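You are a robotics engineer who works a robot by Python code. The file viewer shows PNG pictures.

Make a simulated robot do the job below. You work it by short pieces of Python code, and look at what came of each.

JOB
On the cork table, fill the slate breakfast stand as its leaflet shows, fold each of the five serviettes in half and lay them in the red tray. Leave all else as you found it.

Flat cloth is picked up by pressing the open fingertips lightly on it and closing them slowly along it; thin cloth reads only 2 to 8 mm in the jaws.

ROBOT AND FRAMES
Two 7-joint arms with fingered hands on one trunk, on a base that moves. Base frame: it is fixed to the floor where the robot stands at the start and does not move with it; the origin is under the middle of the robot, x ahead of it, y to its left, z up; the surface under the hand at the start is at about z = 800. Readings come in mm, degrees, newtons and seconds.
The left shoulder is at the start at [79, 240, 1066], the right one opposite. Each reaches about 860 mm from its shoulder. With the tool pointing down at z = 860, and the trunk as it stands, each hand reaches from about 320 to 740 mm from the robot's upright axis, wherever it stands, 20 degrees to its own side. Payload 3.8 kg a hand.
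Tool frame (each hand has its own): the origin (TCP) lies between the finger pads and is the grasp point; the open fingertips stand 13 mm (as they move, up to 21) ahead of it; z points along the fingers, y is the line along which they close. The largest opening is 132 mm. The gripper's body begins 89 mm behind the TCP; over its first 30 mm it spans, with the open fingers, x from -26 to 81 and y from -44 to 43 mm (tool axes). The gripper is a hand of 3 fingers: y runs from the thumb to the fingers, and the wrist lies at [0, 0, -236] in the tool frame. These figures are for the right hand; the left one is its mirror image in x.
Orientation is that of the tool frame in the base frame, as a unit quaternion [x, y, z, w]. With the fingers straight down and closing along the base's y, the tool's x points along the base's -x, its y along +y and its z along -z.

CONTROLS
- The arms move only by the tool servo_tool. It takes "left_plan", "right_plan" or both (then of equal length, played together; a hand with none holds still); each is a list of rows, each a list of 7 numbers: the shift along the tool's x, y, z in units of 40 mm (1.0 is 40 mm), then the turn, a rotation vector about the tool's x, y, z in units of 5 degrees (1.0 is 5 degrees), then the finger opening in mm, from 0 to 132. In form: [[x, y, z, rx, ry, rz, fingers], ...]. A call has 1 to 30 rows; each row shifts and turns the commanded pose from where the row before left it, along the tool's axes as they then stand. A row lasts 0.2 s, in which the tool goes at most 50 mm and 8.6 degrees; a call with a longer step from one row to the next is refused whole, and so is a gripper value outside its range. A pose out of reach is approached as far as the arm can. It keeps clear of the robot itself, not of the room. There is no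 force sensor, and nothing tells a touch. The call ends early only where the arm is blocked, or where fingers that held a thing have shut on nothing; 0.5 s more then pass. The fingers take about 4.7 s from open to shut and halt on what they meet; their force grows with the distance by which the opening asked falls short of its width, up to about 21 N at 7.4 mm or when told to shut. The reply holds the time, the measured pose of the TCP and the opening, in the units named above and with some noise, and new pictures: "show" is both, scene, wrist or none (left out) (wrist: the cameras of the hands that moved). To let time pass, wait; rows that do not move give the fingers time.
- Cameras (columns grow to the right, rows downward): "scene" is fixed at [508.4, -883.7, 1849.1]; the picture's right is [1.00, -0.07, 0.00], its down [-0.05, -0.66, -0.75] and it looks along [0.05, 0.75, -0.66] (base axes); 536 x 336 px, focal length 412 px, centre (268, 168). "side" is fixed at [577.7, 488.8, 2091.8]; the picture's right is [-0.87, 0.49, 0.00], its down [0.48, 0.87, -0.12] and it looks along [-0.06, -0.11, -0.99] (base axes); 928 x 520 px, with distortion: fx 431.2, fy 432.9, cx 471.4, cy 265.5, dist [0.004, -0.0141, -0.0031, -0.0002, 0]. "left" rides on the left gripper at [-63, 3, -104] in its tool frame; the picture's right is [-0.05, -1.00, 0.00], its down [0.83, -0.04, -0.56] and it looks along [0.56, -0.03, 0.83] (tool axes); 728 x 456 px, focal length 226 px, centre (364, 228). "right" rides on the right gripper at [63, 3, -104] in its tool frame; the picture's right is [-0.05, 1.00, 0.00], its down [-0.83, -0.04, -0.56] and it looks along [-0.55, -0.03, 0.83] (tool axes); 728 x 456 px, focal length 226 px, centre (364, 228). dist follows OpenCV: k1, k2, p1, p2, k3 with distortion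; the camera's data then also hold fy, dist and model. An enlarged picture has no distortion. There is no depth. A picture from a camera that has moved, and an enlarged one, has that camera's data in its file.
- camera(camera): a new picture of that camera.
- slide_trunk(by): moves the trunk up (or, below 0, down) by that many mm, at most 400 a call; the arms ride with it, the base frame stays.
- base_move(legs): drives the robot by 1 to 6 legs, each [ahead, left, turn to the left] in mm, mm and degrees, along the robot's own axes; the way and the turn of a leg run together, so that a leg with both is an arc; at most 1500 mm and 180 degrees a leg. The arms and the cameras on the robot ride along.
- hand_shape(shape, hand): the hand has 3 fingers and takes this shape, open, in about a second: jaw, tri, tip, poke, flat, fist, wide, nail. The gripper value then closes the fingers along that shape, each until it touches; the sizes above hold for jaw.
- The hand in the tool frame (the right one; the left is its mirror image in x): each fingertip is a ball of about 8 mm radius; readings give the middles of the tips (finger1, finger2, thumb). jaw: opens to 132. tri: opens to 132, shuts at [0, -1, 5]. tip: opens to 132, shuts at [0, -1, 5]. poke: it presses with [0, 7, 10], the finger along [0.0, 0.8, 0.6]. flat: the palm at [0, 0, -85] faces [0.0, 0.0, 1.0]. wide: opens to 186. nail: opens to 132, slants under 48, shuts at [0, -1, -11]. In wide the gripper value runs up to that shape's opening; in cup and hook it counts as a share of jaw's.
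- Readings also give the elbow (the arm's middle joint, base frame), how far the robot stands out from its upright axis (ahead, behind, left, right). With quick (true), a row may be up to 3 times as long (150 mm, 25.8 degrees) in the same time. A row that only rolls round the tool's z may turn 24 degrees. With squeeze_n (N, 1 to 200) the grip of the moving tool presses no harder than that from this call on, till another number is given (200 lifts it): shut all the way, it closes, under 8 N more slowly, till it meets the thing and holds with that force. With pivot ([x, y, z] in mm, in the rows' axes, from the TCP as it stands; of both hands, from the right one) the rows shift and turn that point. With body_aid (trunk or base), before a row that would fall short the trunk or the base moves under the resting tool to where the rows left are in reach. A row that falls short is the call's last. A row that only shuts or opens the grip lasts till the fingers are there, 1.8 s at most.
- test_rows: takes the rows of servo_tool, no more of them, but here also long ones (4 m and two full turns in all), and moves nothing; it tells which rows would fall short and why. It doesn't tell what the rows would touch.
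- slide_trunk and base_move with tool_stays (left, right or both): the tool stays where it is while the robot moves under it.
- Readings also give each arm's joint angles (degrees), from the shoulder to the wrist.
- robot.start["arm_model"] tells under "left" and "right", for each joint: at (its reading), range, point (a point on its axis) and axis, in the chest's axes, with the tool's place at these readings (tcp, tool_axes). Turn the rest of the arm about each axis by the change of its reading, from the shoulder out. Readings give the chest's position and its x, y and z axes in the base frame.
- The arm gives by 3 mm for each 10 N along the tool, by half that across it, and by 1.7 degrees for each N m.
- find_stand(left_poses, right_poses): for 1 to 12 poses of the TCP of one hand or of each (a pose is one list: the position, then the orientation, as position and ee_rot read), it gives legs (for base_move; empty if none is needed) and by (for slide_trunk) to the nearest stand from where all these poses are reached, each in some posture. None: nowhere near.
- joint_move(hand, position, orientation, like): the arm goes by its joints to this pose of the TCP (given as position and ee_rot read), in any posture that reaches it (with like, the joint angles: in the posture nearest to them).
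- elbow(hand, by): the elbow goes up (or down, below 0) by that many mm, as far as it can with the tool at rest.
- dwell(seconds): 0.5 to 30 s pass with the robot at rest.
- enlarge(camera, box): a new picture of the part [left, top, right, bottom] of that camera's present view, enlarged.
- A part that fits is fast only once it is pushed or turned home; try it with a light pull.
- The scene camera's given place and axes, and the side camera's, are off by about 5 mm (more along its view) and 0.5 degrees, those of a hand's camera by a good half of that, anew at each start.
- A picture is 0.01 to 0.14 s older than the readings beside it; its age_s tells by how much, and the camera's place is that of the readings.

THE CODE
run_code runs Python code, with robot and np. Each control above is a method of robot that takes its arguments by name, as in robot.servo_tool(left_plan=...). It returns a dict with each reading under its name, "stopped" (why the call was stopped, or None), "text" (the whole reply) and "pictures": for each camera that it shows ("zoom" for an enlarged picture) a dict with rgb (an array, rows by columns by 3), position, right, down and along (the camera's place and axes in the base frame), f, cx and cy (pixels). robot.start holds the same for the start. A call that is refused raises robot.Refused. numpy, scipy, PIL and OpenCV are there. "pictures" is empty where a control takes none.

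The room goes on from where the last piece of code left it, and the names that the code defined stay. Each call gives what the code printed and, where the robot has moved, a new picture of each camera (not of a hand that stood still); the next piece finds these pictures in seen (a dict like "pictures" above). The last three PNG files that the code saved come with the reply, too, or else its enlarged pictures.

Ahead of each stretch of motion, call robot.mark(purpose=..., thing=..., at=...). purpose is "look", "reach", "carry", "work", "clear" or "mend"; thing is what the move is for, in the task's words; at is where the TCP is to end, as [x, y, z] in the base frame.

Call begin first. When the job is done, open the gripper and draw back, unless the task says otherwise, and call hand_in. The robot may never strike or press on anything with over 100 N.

Request:
begin()

```text
The code runs in /workdir/runs/start0.
time: 0.0
left_position: [396.6, 421.7, 987.9]
left_ee_rot: [0.001, 1.0, 0.003, 0.003]
left_opening: 132.0
left_shape: jaw
left_fingertips: [[-12.4, 74.6, 4.0], [12.0, 73.9, 4.1], [-0.1, -75.0, 4.5]]
left_joint angles: [60.6, 117.1, -22.4, 112.0, -64.1, 91.8, -63.0]
left_elbow: [119.0, 531.8, 1201.0]
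right_position: [436.7, 15.4, 964.0]
right_ee_rot: [-0.001, 1.0, -0.003, -0.002]
right_opening: 132.0
right_shape: jaw
right_fingertips: [[12.1, 73.9, 5.2], [-12.6, 74.5, 4.8], [0.5, -75.5, 3.8]]
right_joint angles: [123.7, 40.1, -67.9, 99.7, 103.1, -98.3, -1.5]
right_elbow: [401.0, -276.0, 1153.0]
trunk travel left (down, up): [-375.0, 106.0]
robot x, y, heading: [0.3, 0.4, -0.1]
stands out: [490.0, 280.0, 610.0, 330.0]
chest position: [41.1, -0.1, 1074.7]
chest axes: [[0.8931, 0.0, -0.4498], [0.0, 1.0, 0.0], [0.4498, 0.0, 0.8931]]
at 0 s; pictures: scene, right, left, side
```

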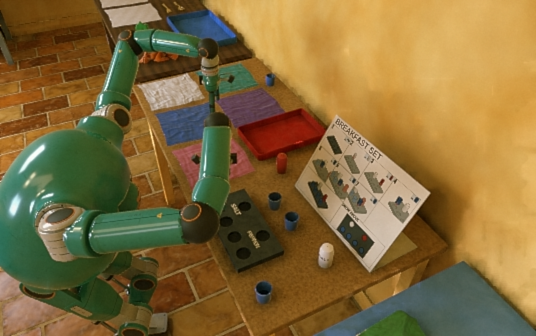

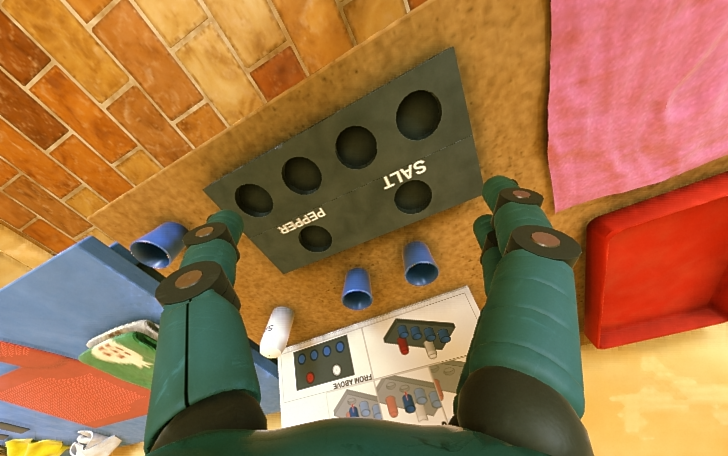

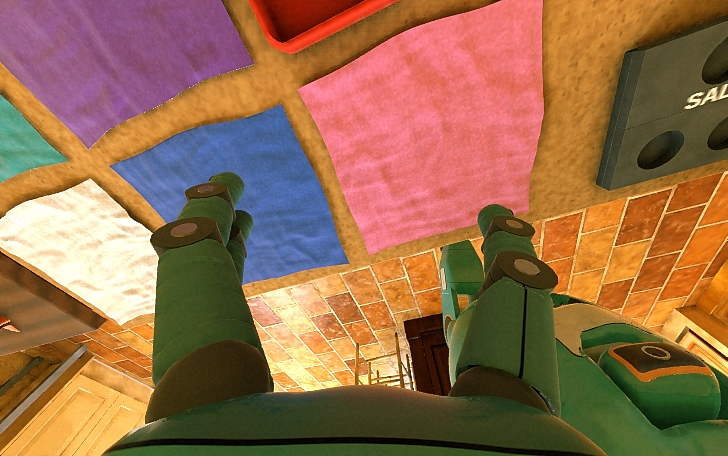

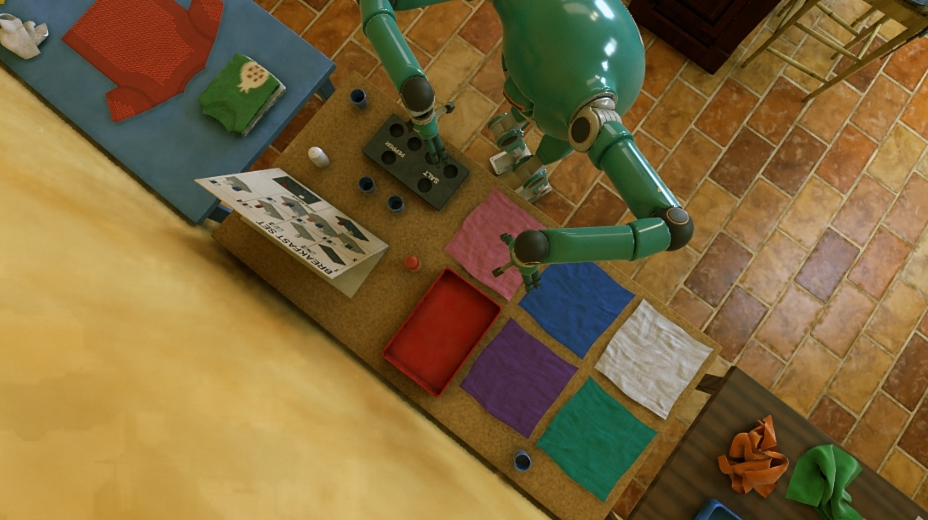

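```python
from PIL import Image
print(robot.start.keys())
for k,v in robot.start['pictures'].items(): print(k,{a:b for a,b in v.items() if a!='rgb'})
print(robot.start['arm_model'])
r=robot.enlarge(camera='scene',box=[285,105,445,280]); 
Image.fromarray(r['pictures']['zoom']['rgb']).save('a.png'); print(r['text'])
r=robot.enlarge(camera='right',box=[270,280,490,440]); 
Image.fromarray(r['pictures']['zoom']['rgb']).rotate(180).save('b.png')
r=robot.enlarge(camera='side',box=[185,155,400,305]); 
Image.fromarray(r['pictures']['zoom']['rgb']).rotate(180).save('c.png')
```

```text
dict_keys(['stopped', 'text', 'time', 'left_position', 'left_ee_rot', 'left_opening', 'left_shape', 'left_fingertips', 'left_joint angles', 'left_elbow', 'right_position', 'right_ee_rot', 'right_opening', 'right_shape', 'right_fingertips', 'right_joint angles', 'right_elbow', 'trunk travel left (down, up)', 'robot x, y, heading', 'stands out', 'chest position', 'chest axes', 'pictures', 'arm_model'])
scene {'position': array([ 508.4, -883.7, 1849.1]), 'right': array([ 0.9975, -0.0705,  0.    ]), 'down': array([-0.0468, -0.6619, -0.7481]), 'along': array([ 0.0528,  0.7463, -0.6636]), 'f': 412.4, 'cx': 268.0, 'cy': 168.0, 'age_s': 0.115}
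right {'position': array([ 373.9,   18.8, 1068.3]), 'right': array([ 0.0494,  0.9987, -0.0074]), 'down': array([ 0.8329, -0.0371,  0.5521]), 'along': array([ 0.5511, -0.0335, -0.8338]), 'f': 226.3, 'cx': 364.0, 'cy': 228.0, 'age_s': 0.132}
left {'position': array([ 459.2,  423.6, 1091.9]), 'right': array([ 0.0512, -0.9987, -0.007 ]), 'down': array([-0.8336, -0.0466,  0.5504]), 'along': array([-0.55  , -0.0224, -0.8348]), 'f': 226.3, 'cx': 364.0, 'cy': 228.0, 'age_s': 0.126}
side {'position': array([ 577.7,  488.8, 2091.8]), 'right': array([-0.874 ,  0.4859,  0.    ]), 'down': array([ 0.4822,  0.8674, -0.1226]), 'along': array([-0.0596, -0.1071, -0.9925]), 'f': 431.2, 'cx': 471.4, 'cy': 265.5, 'fy': 432.9, 'dist': array([ 0.004 , -0.0141, -0.0031, -0.0002,  0.    ]), 'model': 'radial', 'age_s': 0.124}
{'left': {'at': [60.62, 117.15, -22.37, 111.99, -64.11, 91.76, -63.02], 'range': [[-66.0, 170.0], [-23.0, 147.0], [-147.0, 147.0], [2.0, 144.0], [-164.0, 164.0], [-115.0, 115.0], [-172.0, 172.0]], 'point': [[20.0, 173.9, 0.0], [37.8, 239.8, 9.9], [23.2, 328.4, 45.9], [12.3, 531.5, 148.0], [91.1, 512.0, 206.0], [248.9, 419.9, 292.9], [273.9, 420.3, 243.9]], 'axis': [[0.0, -0.9553, -0.2955], [0.4905, -0.2575, 0.8325], [0.1507, -0.9159, -0.3721], [0.607, 0.3828, -0.6964], [-0.78, 0.455, -0.4296], [0.4022, 0.8904, 0.213], [-0.4554, -0.0073, 0.8903]], 'slides': [False, False, False, False, False, False, False], 'tcp': [356.5, 421.6, 82.5], 'tool_axes': [[-0.8903, 0.0015, -0.4554], [-0.002, 1.0, 0.0072], [0.4554, 0.0073, -0.8903]]}, 'right': {'at': [123.73, 40.11, -67.86, 99.69, 103.07, -98.29, -1.53], 'range': [[-66.0, 170.0], [-23.0, 147.0], [-147.0, 147.0], [2.0, 144.0], [-164.0, 164.0], [-115.0, 115.0], [-172.0, 172.0]], 'point': [[20.0, -173.9, 0.0], [37.0, -233.5, 30.3], [111.1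, -254.9, 88.7], [286.6, -276.1, 232.0], [305.6, -183.5, 263.5], [297.6, 16.9, 290.6], [322.2, 16.5, 241.4]], 'axis': [[0.0, -0.9553, 0.2955], [0.5553, -0.2458, -0.7945], [0.766, -0.2209, 0.6037], [-0.6364, -0.1281, 0.7606], [-0.0395, 0.9902, 0.1337], [0.8942, -0.0247, 0.4469], [0.4469, -0.007, -0.8946]], 'slides': [False, False, False, False, False, False, False], 'tcp': [403.2, 15.3, 79.2], 'tool_axes': [[-0.8946, -0.002, -0.4469], [0.0014, 1.0, -0.0072], [0.4469, -0.007, -0.8946]]}}
1.92 times; it has an f, cx and cy of its own
at 0 s; pictures: a.png, b.png, c.png
```

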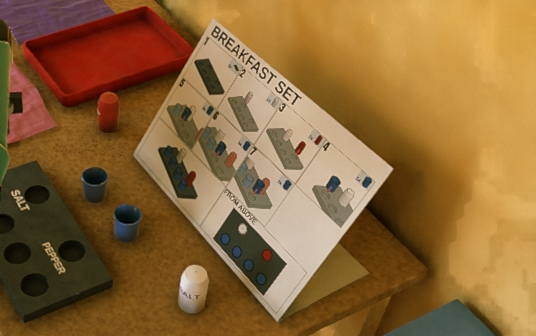

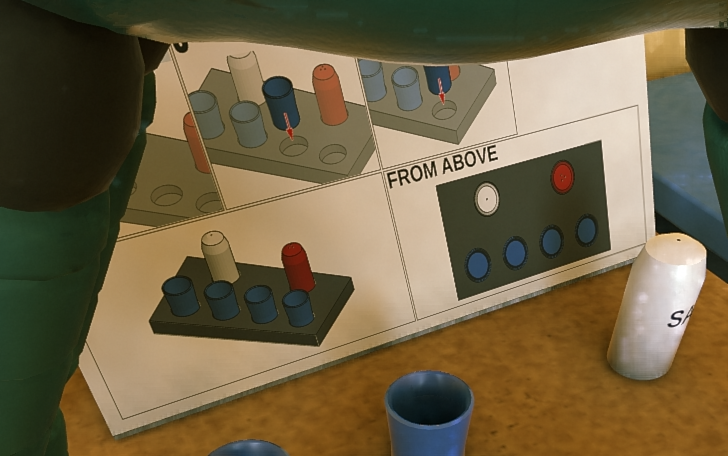

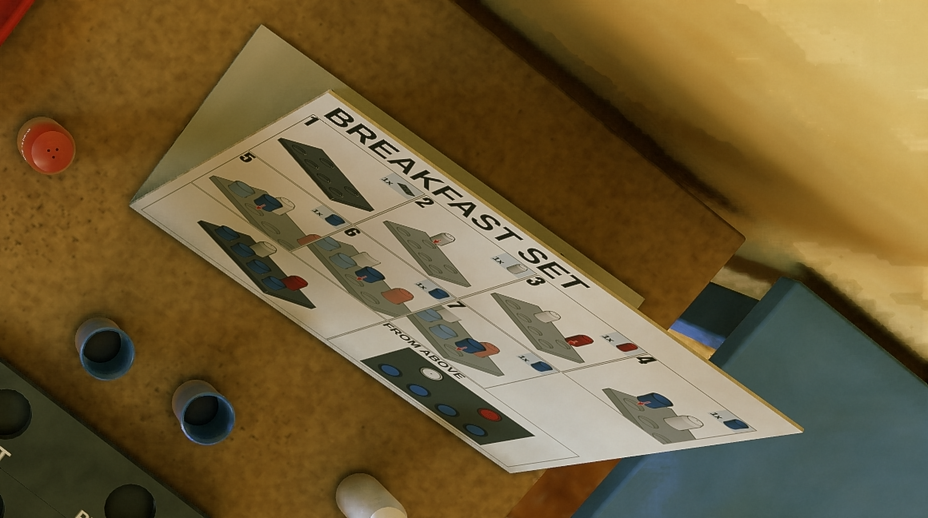

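```python
import cv2
def Z(cam,box,name=None,rot=0):
    r=robot.enlarge(camera=cam,box=box); p=r['pictures']['zoom']
    if name: Image.fromarray(p['rgb']).rotate(rot,expand=True).save(name)
    return p
p=Z('scene',[310,110,400,200],'a.png'); print(p['rgb'].shape)
p=Z('scene',[345,150,435,240],'b.png')
p=Z('scene',[292,140,382,230],'c.png')
```

```text
(336, 536, 3)
at 0 s; pictures: a.png, b.png, c.png
```

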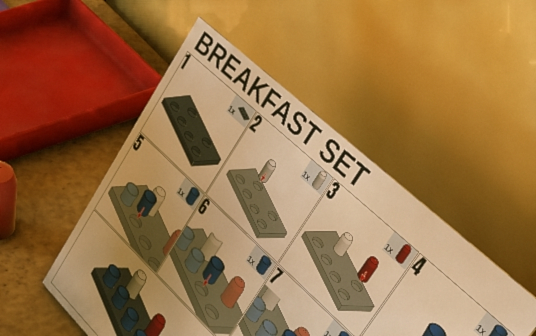

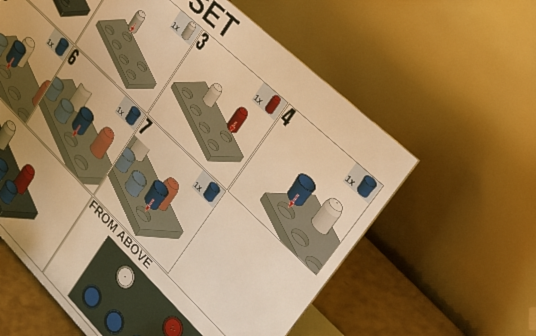

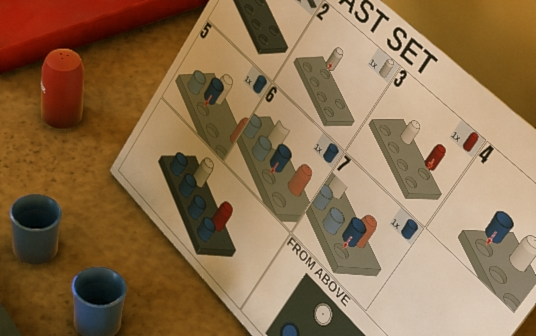

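```python
from scipy.spatial.transform import Rotation as Rot
S0=robot.start['pictures']
def ray(p,u,v):
    fy=p.get('fy',p['f'])
    x=(u-p['cx'])/p['f']; y=(v-p['cy'])/fy
    if 'dist' in p and p['dist'] is not None:
        K=np.array([[p['f'],0,p['cx']],[0,fy,p['cy']],[0,0,1.]])
        x,y=cv2.undistortPoints(np.array([[[u,v]]],float),K,np.array(p['dist'],float))[0,0]
    d=np.array(p['right'])*x+np.array(p['down'])*y+np.array(p['along'])
    return np.array(p['position'],float),d/np.linalg.norm(d)
def onz(p,u,v,z=800):
    o,d=ray(p,u,v); return o+d*(z-o[2])/d[2]
def proj(p,P):
    P=np.atleast_2d(np.array(P,float))-np.array(p['position'])
    c=np.stack([P@np.array(p['right']),P@np.array(p['down']),P@np.array(p['along'])],1)
    x=c[:,0]/c[:,2]; y=c[:,1]/c[:,2]
    if 'dist' in p and p['dist'] is not None:
        k1,k2,p1,p2,k3=p['dist']; r2=x*x+y*y; f=1+k1*r2+k2*r2*r2+k3*r2**3
        x,y=x*f+2*p1*x*y+p2*(r2+2*x*x), y*f+p1*(r2+2*y*y)+2*p2*x*y
    uv=np.stack([x*p['f']+p['cx'],y*p.get('fy',p['f'])+p['cy']],1)
    uv[c[:,2]<=1]=-1e4
    return uv
def tri(obs):
    A=np.zeros((3,3));b=np.zeros(3);R=[]
    for p,u,v in obs:
        o,d=ray(p,u,v);M=np.eye(3)-np.outer(d,d);A+=M;b+=M@o;R.append((M,o))
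    X=np.linalg.solve(A,b); return X,[round(float(np.linalg.norm(M@(X-o))),1) for M,o in R]
def ortho(p,xr,yr,z=800,s=1.0,grid=50,name=None):
    # x up, y to the left
    xs=np.arange(xr[1],xr[0],-1/s); ys=np.arange(yr[1],yr[0],-1/s)
    X,Y=np.meshgrid(xs,ys,indexing='ij')
    uv=proj(p,np.stack([X.ravel(),Y.ravel(),np.full(X.size,z)],1)).astype(np.float32)
    im=cv2.remap(np.ascontiguousarray(p['rgb']),uv[:,0].reshape(X.shape),uv[:,1].reshape(X.shape),cv2.INTER_CUBIC)
    if grid:
        ov=im.copy()
        for x in range(int(np.ceil(xr[0]/grid))*grid,int(xr[1])+1,grid):
            r=int(round((xr[1]-x)*s)); cv2.line(ov,(0,r),(im.shape[1],r),(255,255,255),1)
        for y in range(int(np.ceil(yr[0]/grid))*grid,int(yr[1])+1,grid):
            c=int(round((yr[1]-y)*s)); cv2.line(ov,(c,0),(c,im.shape[0]),(255,255,255),1)
        im=cv2.addWeighted(ov,.3,im,.7,0)
        for x in range(int(np.ceil(xr[0]/grid))*grid,int(xr[1])+1,grid):
            cv2.putText(im,str(x),(2,int((xr[1]-x)*s)-2),0,.38,(255,255,0),1)
        for y in range(int(np.ceil(yr[0]/grid))*grid,int(yr[1])+1,grid):
            cv2.putText(im,str(y),(int((yr[1]-y)*s)+2,12),0,.38,(255,255,0),1)
    if name: Image.fromarray(im).save(name)
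    return im
_=ortho(S0['side'],(100,1150),(-450,1250),800,0.9,100,'a.png')
_=ortho(S0['scene'],(100,1150),(-450,1250),800,0.9,100,'b.png')
```

```text
at 0 s; pictures: a.png, b.png
```

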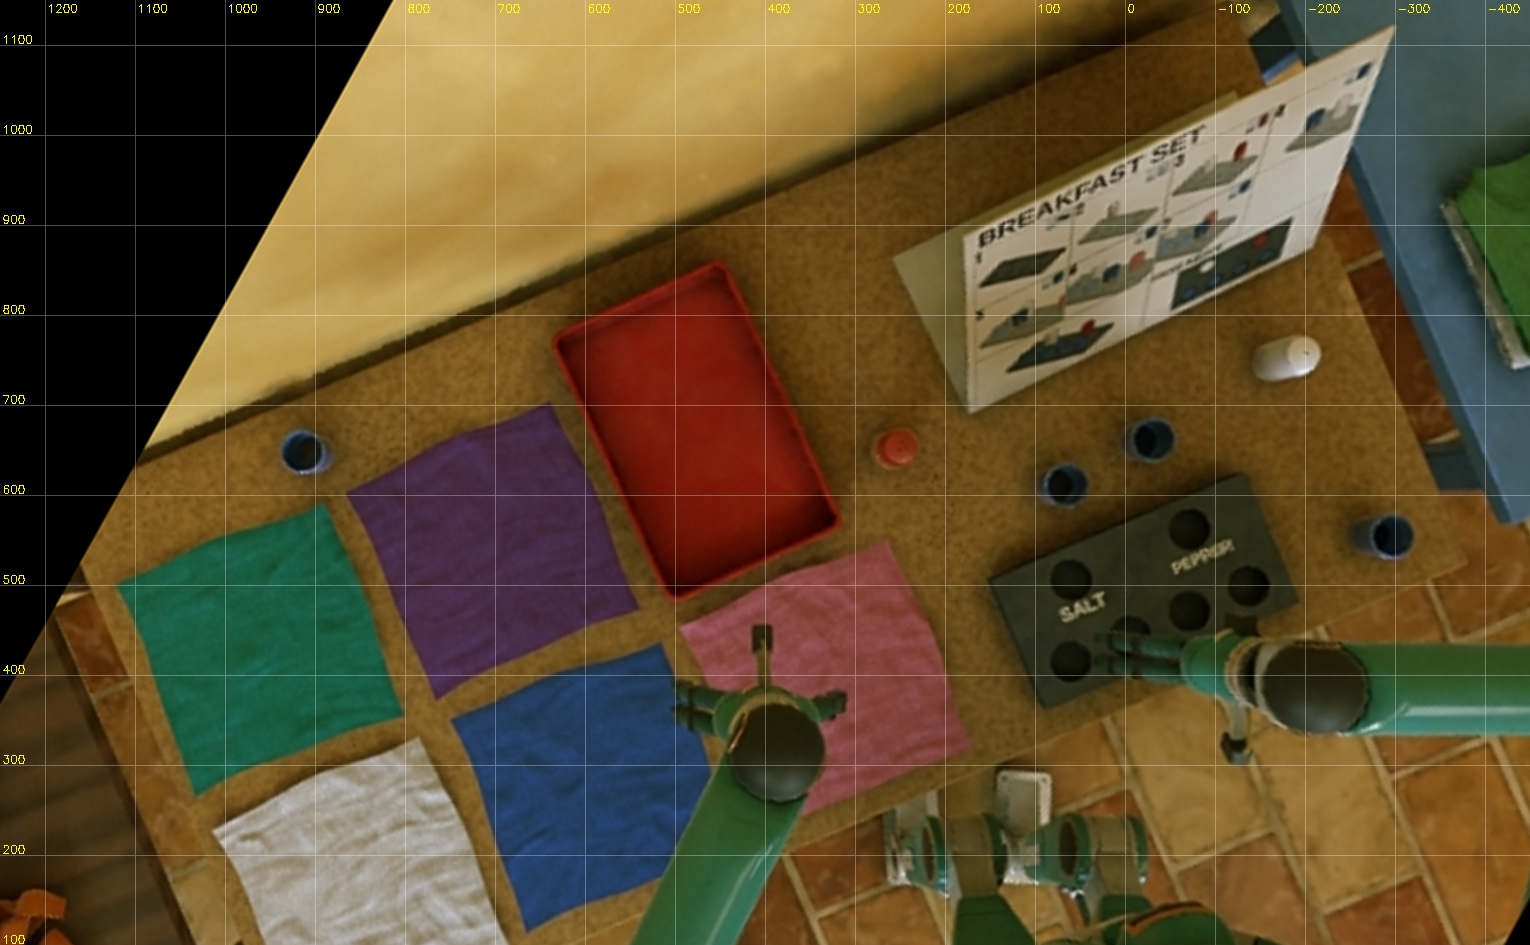

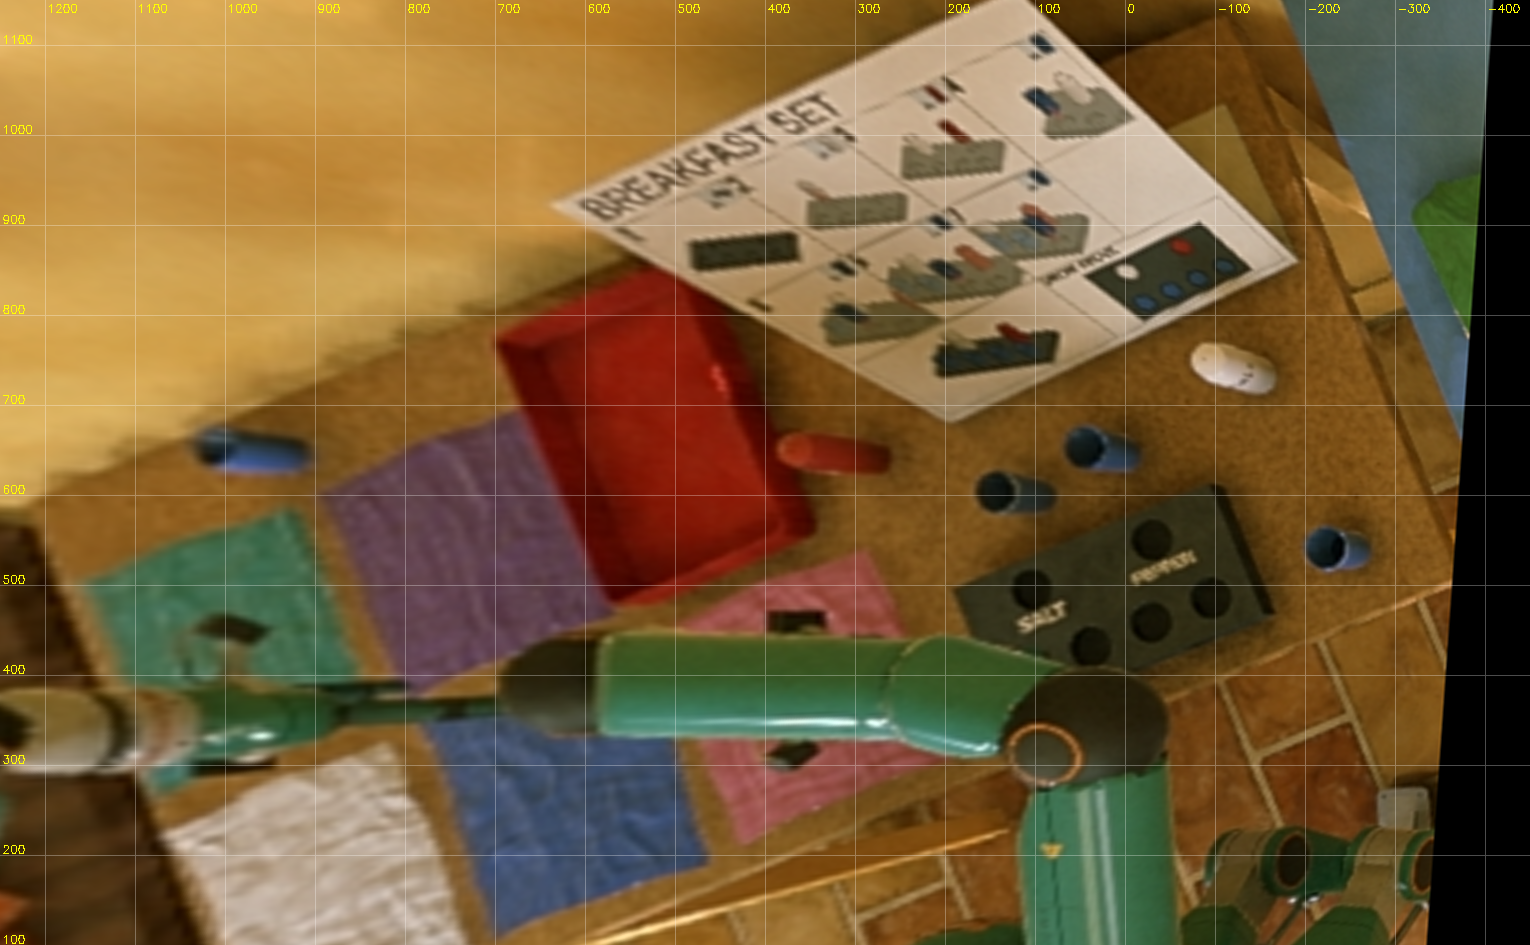

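```python
_=ortho(S0['left'],(0,700),(50,1050),800,1.2,50,'a.png')
_=ortho(S0['right'],(300,900),(-400,500),800,1.4,50,'b.png')
```

```text
at 0 s; pictures: a.png, b.png
```

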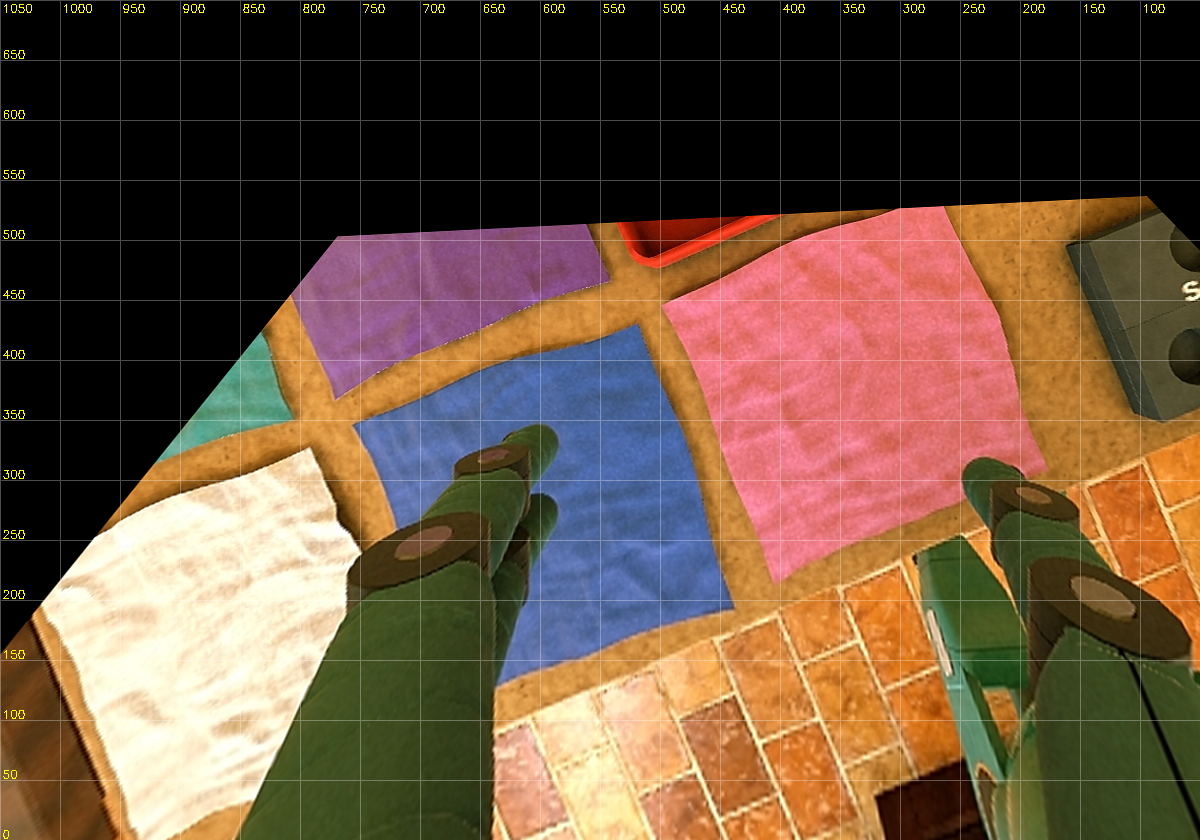

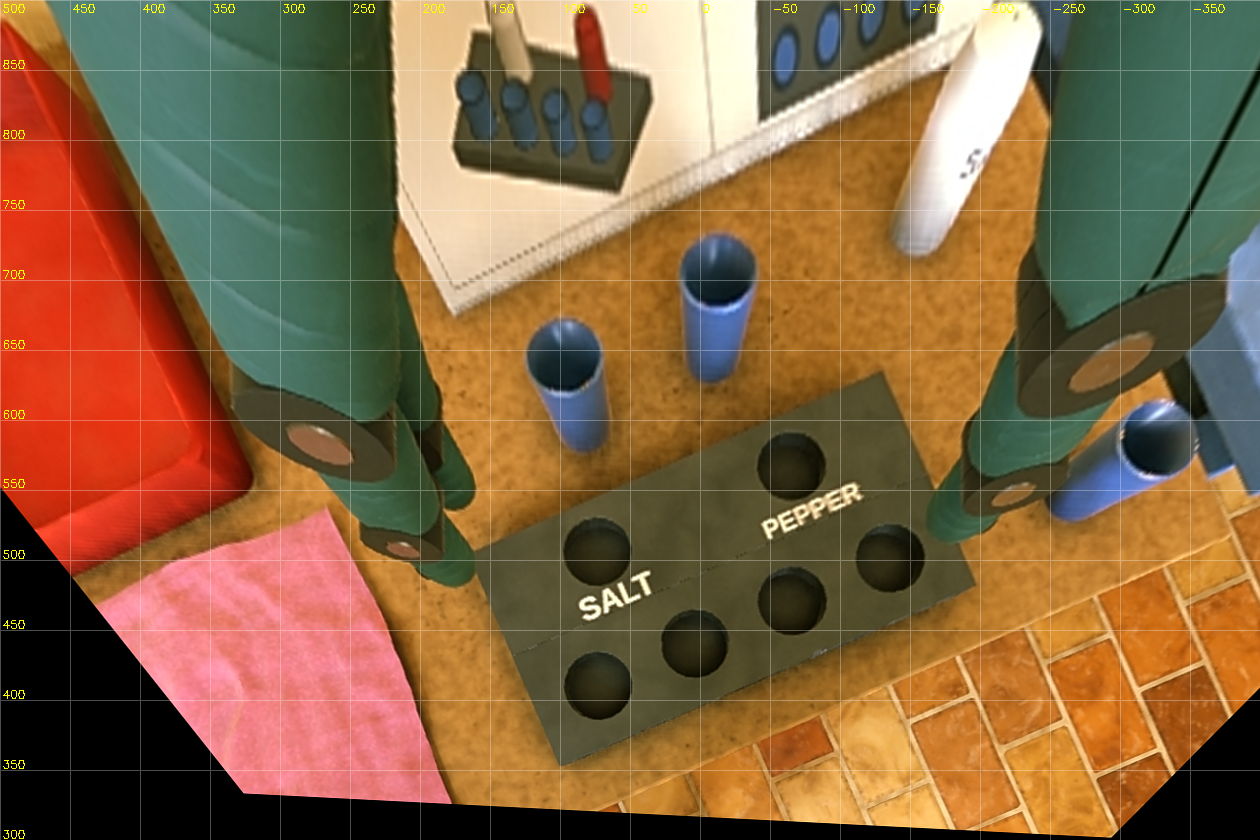

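```python
zA=Z('side',[290,70,490,230],'a.png')
zB=Z('side',[440,390,620,510],'b.png')
zC=Z('scene',[220,40,310,110],'c.png')
```

```text
at 0 s; pictures: a.png, b.png, c.png
```

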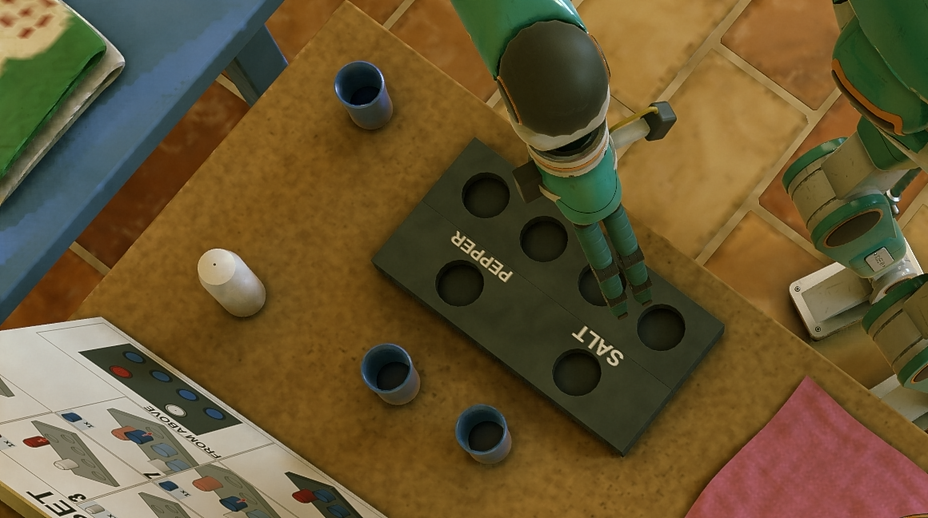

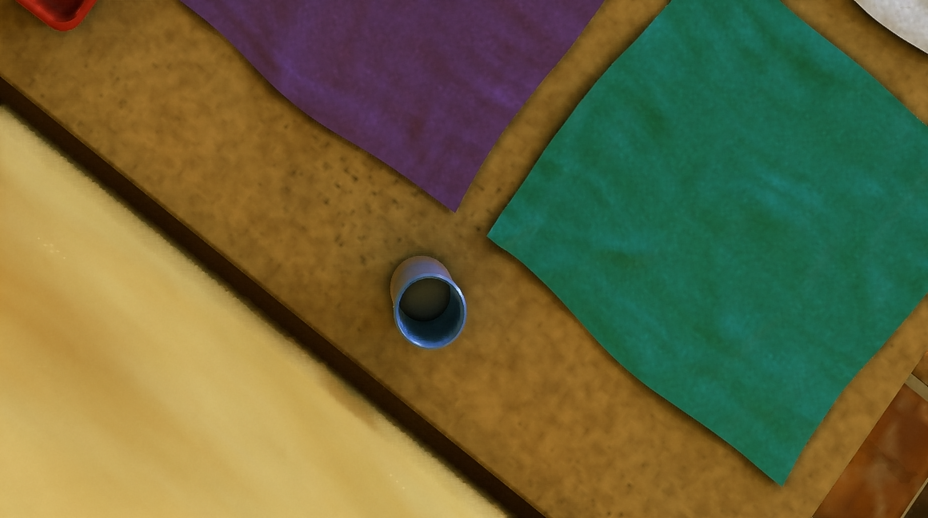

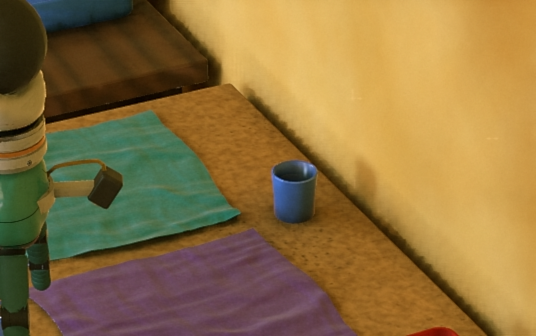

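```python
zD=Z('scene',[215,140,355,315],'a.png')
zE=Z('scene',[0,90,260,336],'b.png')
zF=Z('side',[420,0,720,260],'c.png')
```

```text
at 0 s; pictures: a.png, b.png, c.png
```

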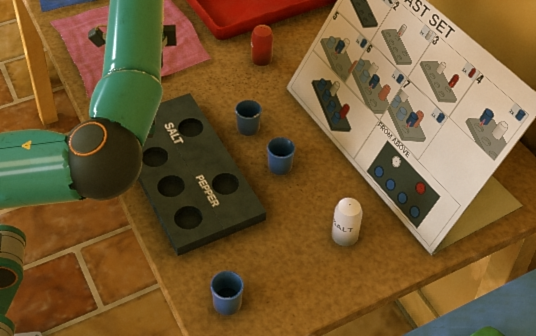

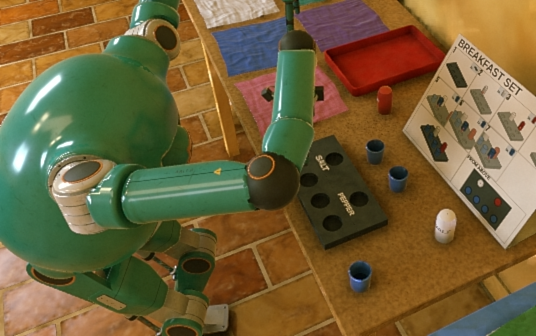

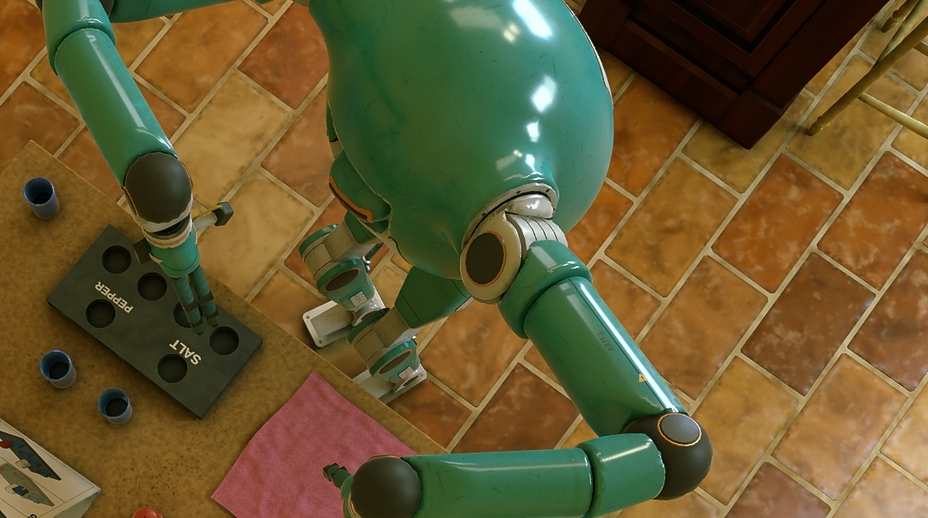

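```python
from scipy.optimize import least_squares
def o2w(c,r,x1,y1,s): return np.array([x1-r/s,y1-c/s,800.])
obs=[]
def addo(name,cam,c,r):
    x1,y1,s={'left':(700,1050,1.2),'right':(900,500,1.4),'side':(1150,1250,.9),'scene':(1150,1250,.9)}[cam]
    obs.append((name,cam,proj(S0[cam],o2w(c,r,x1,y1,s))[0]))
for n,c,r in [('pFL',662,305),('pNL',775,583),('pNR',1047,470),('bFR',640,323),('bFL',352,425),('bNR',734,609),('uNR',610,281),('uNL',335,400),('gNR',293,418),('wFR',311,448),('sNL',1163,422)]: addo(n,'left',c,r)
for n,c,r in [('pFR',329,507),('sNL',562,766),('sNR',975,585),('sFR',881,371),('hS',597,552),('hP',791,466),('h1',598,686),('h2',694,644),('h3',792,601),('h4',890,558)]: addo(n,'right',c,r)
for n,c,r in [('pFL',680,626),('pFR',890,541),('pNR',971,749),('bFR',663,643),('bFL',450,720),('uNR',640,609),('uNL',436,699),('gNR',405,716),('wFR',419,737),('uFL',346,493),('gFR',326,504),('bNL',527,933),('gNL',194,796),('wFL',212,830),('gFL',117,584)]: addo(n,'side',c,r)
for n,c,r in [('pFR',868,549),('pNL',741,844),('bNR',709,862),('bNL',499,934),('uFL',315,494),('gFR',295,508),('wFR',393,743),('gFL',85,582),('hS',1031,589),('hP',1152,540),('h2',1091,647),('h3',1152,623),('h4',1211,599),('sFL',954,590)]: addo(n,'scene',c,r)
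for n,u,v in [('sNR',474,138),('sNL',724,327),('sFR',372,261),('hS',577,372),('hP',460,283),('h1',661,327),('h3',544,239),('h4',486,195)]:
    o,d=ray(zA,u,v); obs.append((n,'side',proj(S0['side'],o+1000*d)[0]))
names=sorted({o[0] for o in obs if sum(1 for q in obs if q[0]==o[0])>1})
obs=[o for o in obs if o[0] in names]
cams=['left','right','side','scene']
def corr(p,x):
    q=dict(p);R=Rot.from_rotvec(np.radians(x[3:6])).as_matrix()
    q['position']=np.array(p['position'])+x[:3]
    for k in('right','down','along'): q[k]=R@np.array(p[k])
    return q
def unpack(x):
    C={c:corr(S0[c],x[6*i:6*i+6]) for i,c in enumerate(cams)}
    zt,zs=x[24:26]
    P={n:np.array([x[26+2*i],x[27+2*i],zs if n[0] in 'sh' else zt]) for i,n in enumerate(names)}
    return C,P
def res(x):
    C,P=unpack(x);r=[]
    for n,c,uv in obs: r+=list((proj(C[c],P[n])[0]-uv)/(0.8 if c in('left','right') else .5))
    for i,c in enumerate(cams):
        sp,sa=(3,.3) if i<2 else (5,.5)
        r+=list(x[6*i:6*i+3]/sp)+list(x[6*i+3:6*i+6]/sa)
    return np.array(r)
x0=np.r_[np.zeros(24),800,825]
for n in names:
    o=[o for o in obs if o[0]==n][0]; x0=np.r_[x0,onz(S0[o[1]],*o[2])[:2]]
sol=least_squares(res,x0,loss='soft_l1'); C,P=unpack(sol.x)
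np.set_printoptions(precision=1,suppress=True,linewidth=160)
print(sol.x[:24].reshape(4,6).round(2).tolist(),sol.x[24:26],np.sqrt(np.mean(sol.fun**2)))
for n in names: print(n,P[n])
CORR={c:sol.x[6*i:6*i+6] for i,c in enumerate(cams)}
```

```text
[[0.08, -0.58, 1.75, -0.21, -0.04, 0.11], [-0.62, 1.6, -0.52, 0.29, 0.08, -0.91], [-2.29, 0.83, -3.27, -0.0, 0.21, -0.43], [5.05, -4.06, -0.03, -0.34, 0.02, 0.21]] [802.7 818.1] 0.5515560835677018
bFL [346.3 752.  802.7]
bFR [430.7 514.7 802.7]
bNL [110.2 667.9 802.7]
bNR [194.6 436.3 802.7]
gFL [ 499.4 1118.4  802.7]
gFR [585.2 886.8 802.7]
gNR [351.6 801.1 802.7]
h1 [407.3  71.3 818.1]
h2 [434.2   7.1 818.1]
h3 [461.3 -58.4 818.1]
h4 [ 488.2 -123.3  818.1]
hP [550.7 -59.  818.1]
hS [496.5  70.7 818.1]
pFL [446.4 496.3 802.7]
pFR [539.8 263.5 802.7]
pNL [215.3 402.1 802.7]
pNR [309.2 175.5 802.7]
sFR [ 612.4 -119.1  818.1]
sNL [354.6  96.7 818.1]
sNR [ 470.3 -179.3  818.1]
uFL [597.9 864.5 802.7]
uNL [367.6 766.1 802.7]
uNR [466.  539.6 802.7]
wFR [327.1 785.9 802.7]
at 0 s; pictures: none, as the robot has not moved
```

```python
def fix(p,cam): return corr(p,CORR[cam])
def ZF(cam,box,name=None):
    p=Z(cam,box,name); return fix(p,cam) if cam in('side','scene') else p
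A,B,Cc,D=fix(zA,'side'),fix(zB,'side'),fix(zC,'scene'),fix(zD,'scene')
print('cupR rim',tri([(A,359,83),(D,227,285)]))
print('cupM rim',tri([(A,386,367),(D,281,148)]))
print('cupL rim',tri([(A,481,428),(D,248,109)]))
print('cupFar rim',tri([(B,430,312),(Cc,294,171)]))
print('salt top',tri([(A,215,265),(D,350,203)]))
print('tab corner',onz(A,349,1),onz(A,817,350),onz(A,900,420), onz(A,100,285))
print('back edge',onz(B,0,78),onz(B,515,515))
zT=ZF('side',[370,235,530,410],'a.png')
zT2=ZF('scene',[228,98,338,180],'b.png')
zR=Z('right',[220,200,460,370],'c.png')
```

```text
cupR rim (array([ 542.3, -265.6,  845.1]), [0.9, 0.9])
cupM rim (array([648.1, -11.3, 843.3]), [0.9, 0.9])
cupL rim (array([599.8,  82. , 844.4]), [1.0, 1.0])
cupFar rim (array([643.7, 901.1, 842.9]), [1.6, 1.6])
salt top (array([ 735.9, -157. ,  876.2]), [1.2, 1.2])
tab corner [ 509.2 -373.   800. ] [287. 157. 800.] [253.  254.4 800. ] [ 848.8 -233.3  800. ]
back edge [820.7 642.4 800. ] [ 660.  1052.4  800. ]
at 0 s; pictures: a.png, b.png, c.png
```

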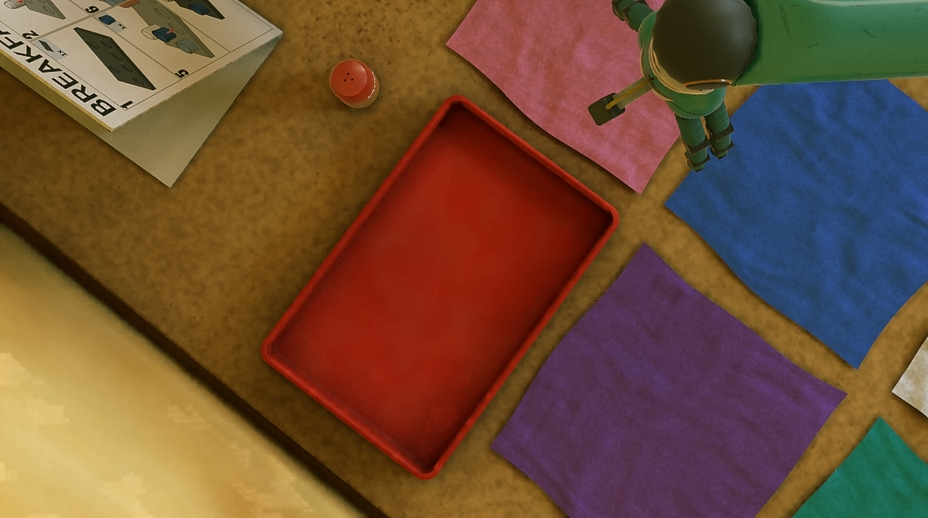

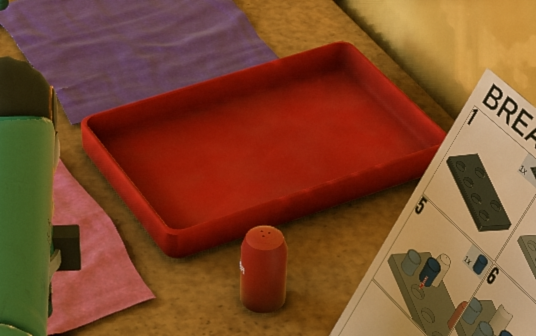

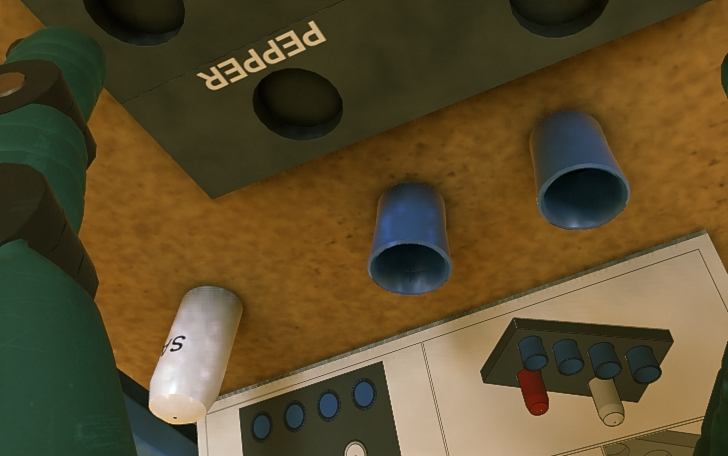

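```python
TH=np.radians(22.5)
U=np.array([np.cos(TH),np.sin(TH),0]);V=np.array([-np.sin(TH),np.cos(TH),0]);EZ=np.array([0,0,1.])
def T(P): P=np.array(P,float); return np.array([P@U,P@V,P[2]])
def W(u,v,z): return U*u+V*v+EZ*z
print('pepper',tri([(zT,351,78),(zT2,265,236)]))
for n,a,b in [('NR',(455,94),(171,232)),('NL',(622,218),(80,119)),('FL',(426,481),(346,39))]:
    X,e=tri([(zT,*a),(zT2,*b)]); print(n,X,e,T(X))
for a in [(455,92),(623,218),(426,483),(258,356)]: print(T(onz(zT,*a,832)))
for n in names: print(n,T(P[n]))
for q in [onz(A,349,1),onz(A,817,350),onz(A,900,420), onz(A,100,285),onz(B,0,78),onz(B,515,515)]: print('edge',T(q))
print('leaflet',T(onz(zT,283,33)),T(onz(zT,171,187)),T(tri([(zT,112,131),(zT2,487,68)])[0]), T(tri([(C['side'],194,180),(C['scene'],431,194)])[0]))
def down(yaw,tilt=None):
    # yaw: heading (deg, base frame) of the tool's -x
    R=Rot.from_euler('z',yaw,degrees=True)*Rot.from_quat([0,1,0,0])
    return R
def pose(p,R): return [float(a) for a in list(p)+list(R.as_quat())]
for uL,uR in [(880,700),(900,700)]:
    r=robot.find_stand(left_poses=[pose(W(uL,175,810),down(22.5))],right_poses=[pose(W(uR,175,810),down(22.5))]); print(r['text'])
r=robot.find_stand(left_poses=[pose([644,901,830],down(22.5))]); print(r['text'])
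r=robot.find_stand(right_poses=[pose([736,-157,850],down(0))]); print(r['text'])
```

```text
pepper (array([641. , 264.8, 870.1]), [2.4, 2.4])
NR [560.  322.5 831.1] [1.4, 1.4] [640.8  83.6 831.1]
NL [477.  509.8 828.7] [1.4, 1.4] [635.8 288.4 828.7]
FL [765.1 634.  830. ] [1.4, 1.4] [949.5 292.9 830. ]
[638.   83.1 832. ]
[634.1 289.6 832. ]
[949.3 294.6 832. ]
[956.   92.8 832. ]
bFL [607.7 562.2 802.7]
bFR [594.9 310.7 802.7]
bNL [357.4 574.9 802.7]
bNR [346.7 328.6 802.7]
gFL [889.4 842.1 802.7]
gFR [880.  595.3 802.7]
gNR [631.4 605.6 802.7]
h1 [403.6 -90.  818.1]
h2 [ 403.9 -159.6  818.1]
h3 [ 403.8 -230.5  818.1]
h4 [ 403.9 -300.7  818.1]
hP [ 486.2 -265.3  818.1]
hS [ 485.7 -124.7  818.1]
pFL [602.3 287.7 802.7]
pFR [599.5  36.8 802.7]
pNL [352.8 289.1 802.7]
pNR [352.8  43.8 802.7]
sFR [ 520.2 -344.4  818.1]
sNL [364.7 -46.4 818.1]
sNR [ 365.9 -345.7  818.1]
uFL [883.2 569.9 802.7]
uNL [632.8 567.1 802.7]
uNR [637.  320.1 802.7]
wFR [603.  600.8 802.7]
edge [ 327.7 -539.5  800. ]
edge [325.3  35.2 800. ]
edge [331.1 138.2 800. ]
edge [ 694.9 -540.4  800. ]
edge [1004.1  279.4  800. ]
edge [1012.5  719.8  800. ]
leaflet [696.5 -96.6 800. ] [887.1 -85.7 800. ] [ 848.9  -89.  1058.5] [ 871.3 -513.7 1056.8]
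legs: [[150.0, 225.0, 0.0]]
by: 0.0
legs: [[150.0, 225.0, 0.0]]
by: 0.0
legs: [[0.0, 525.0, 0.0], [0.0, 0.0, -30.0]]
by: 0.0
legs: [[150.0, 75.0, 0.0]]
by: 0.0
at 0 s; pictures: scene, side
```

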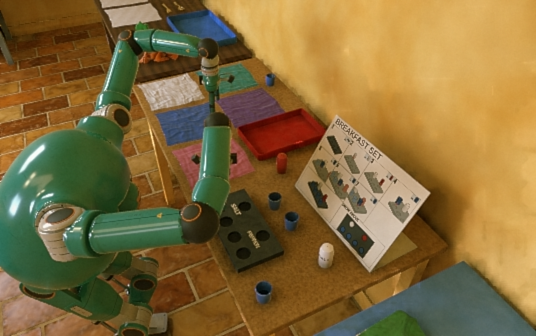

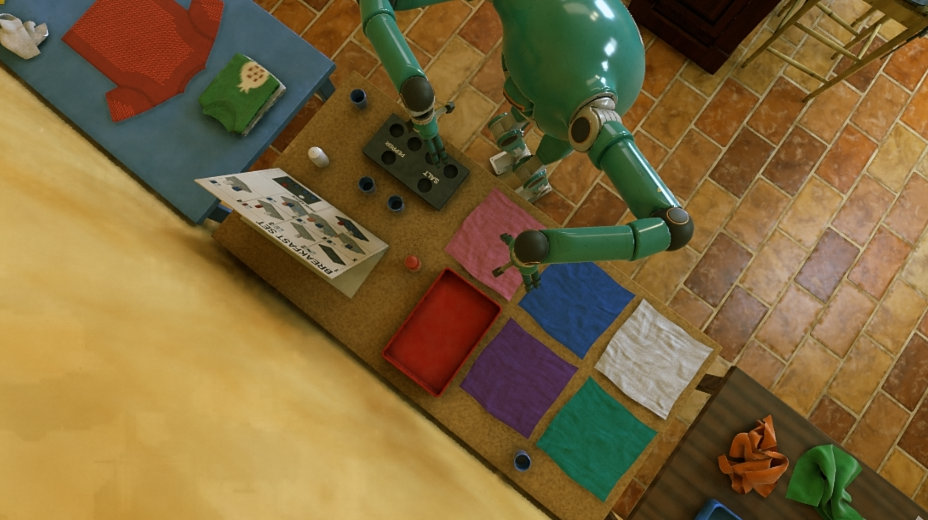

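```python
a=ortho(C['side'],(-450,450),(-450,450),790,0.8,100)
b=ortho(C['scene'],(-450,450),(-450,450),790,0.8,100)
c=ortho(C['left'],(-450,450),(-450,450),790,0.8,100)
Image.fromarray(np.hstack([a,b,c])).save('a.png')
_=Z('left',[400,220,728,456],'b.png',180)
_=Z('side',[380,0,928,520],'c.png')
```

```text
at 0 s; pictures: b.png, c.png
```

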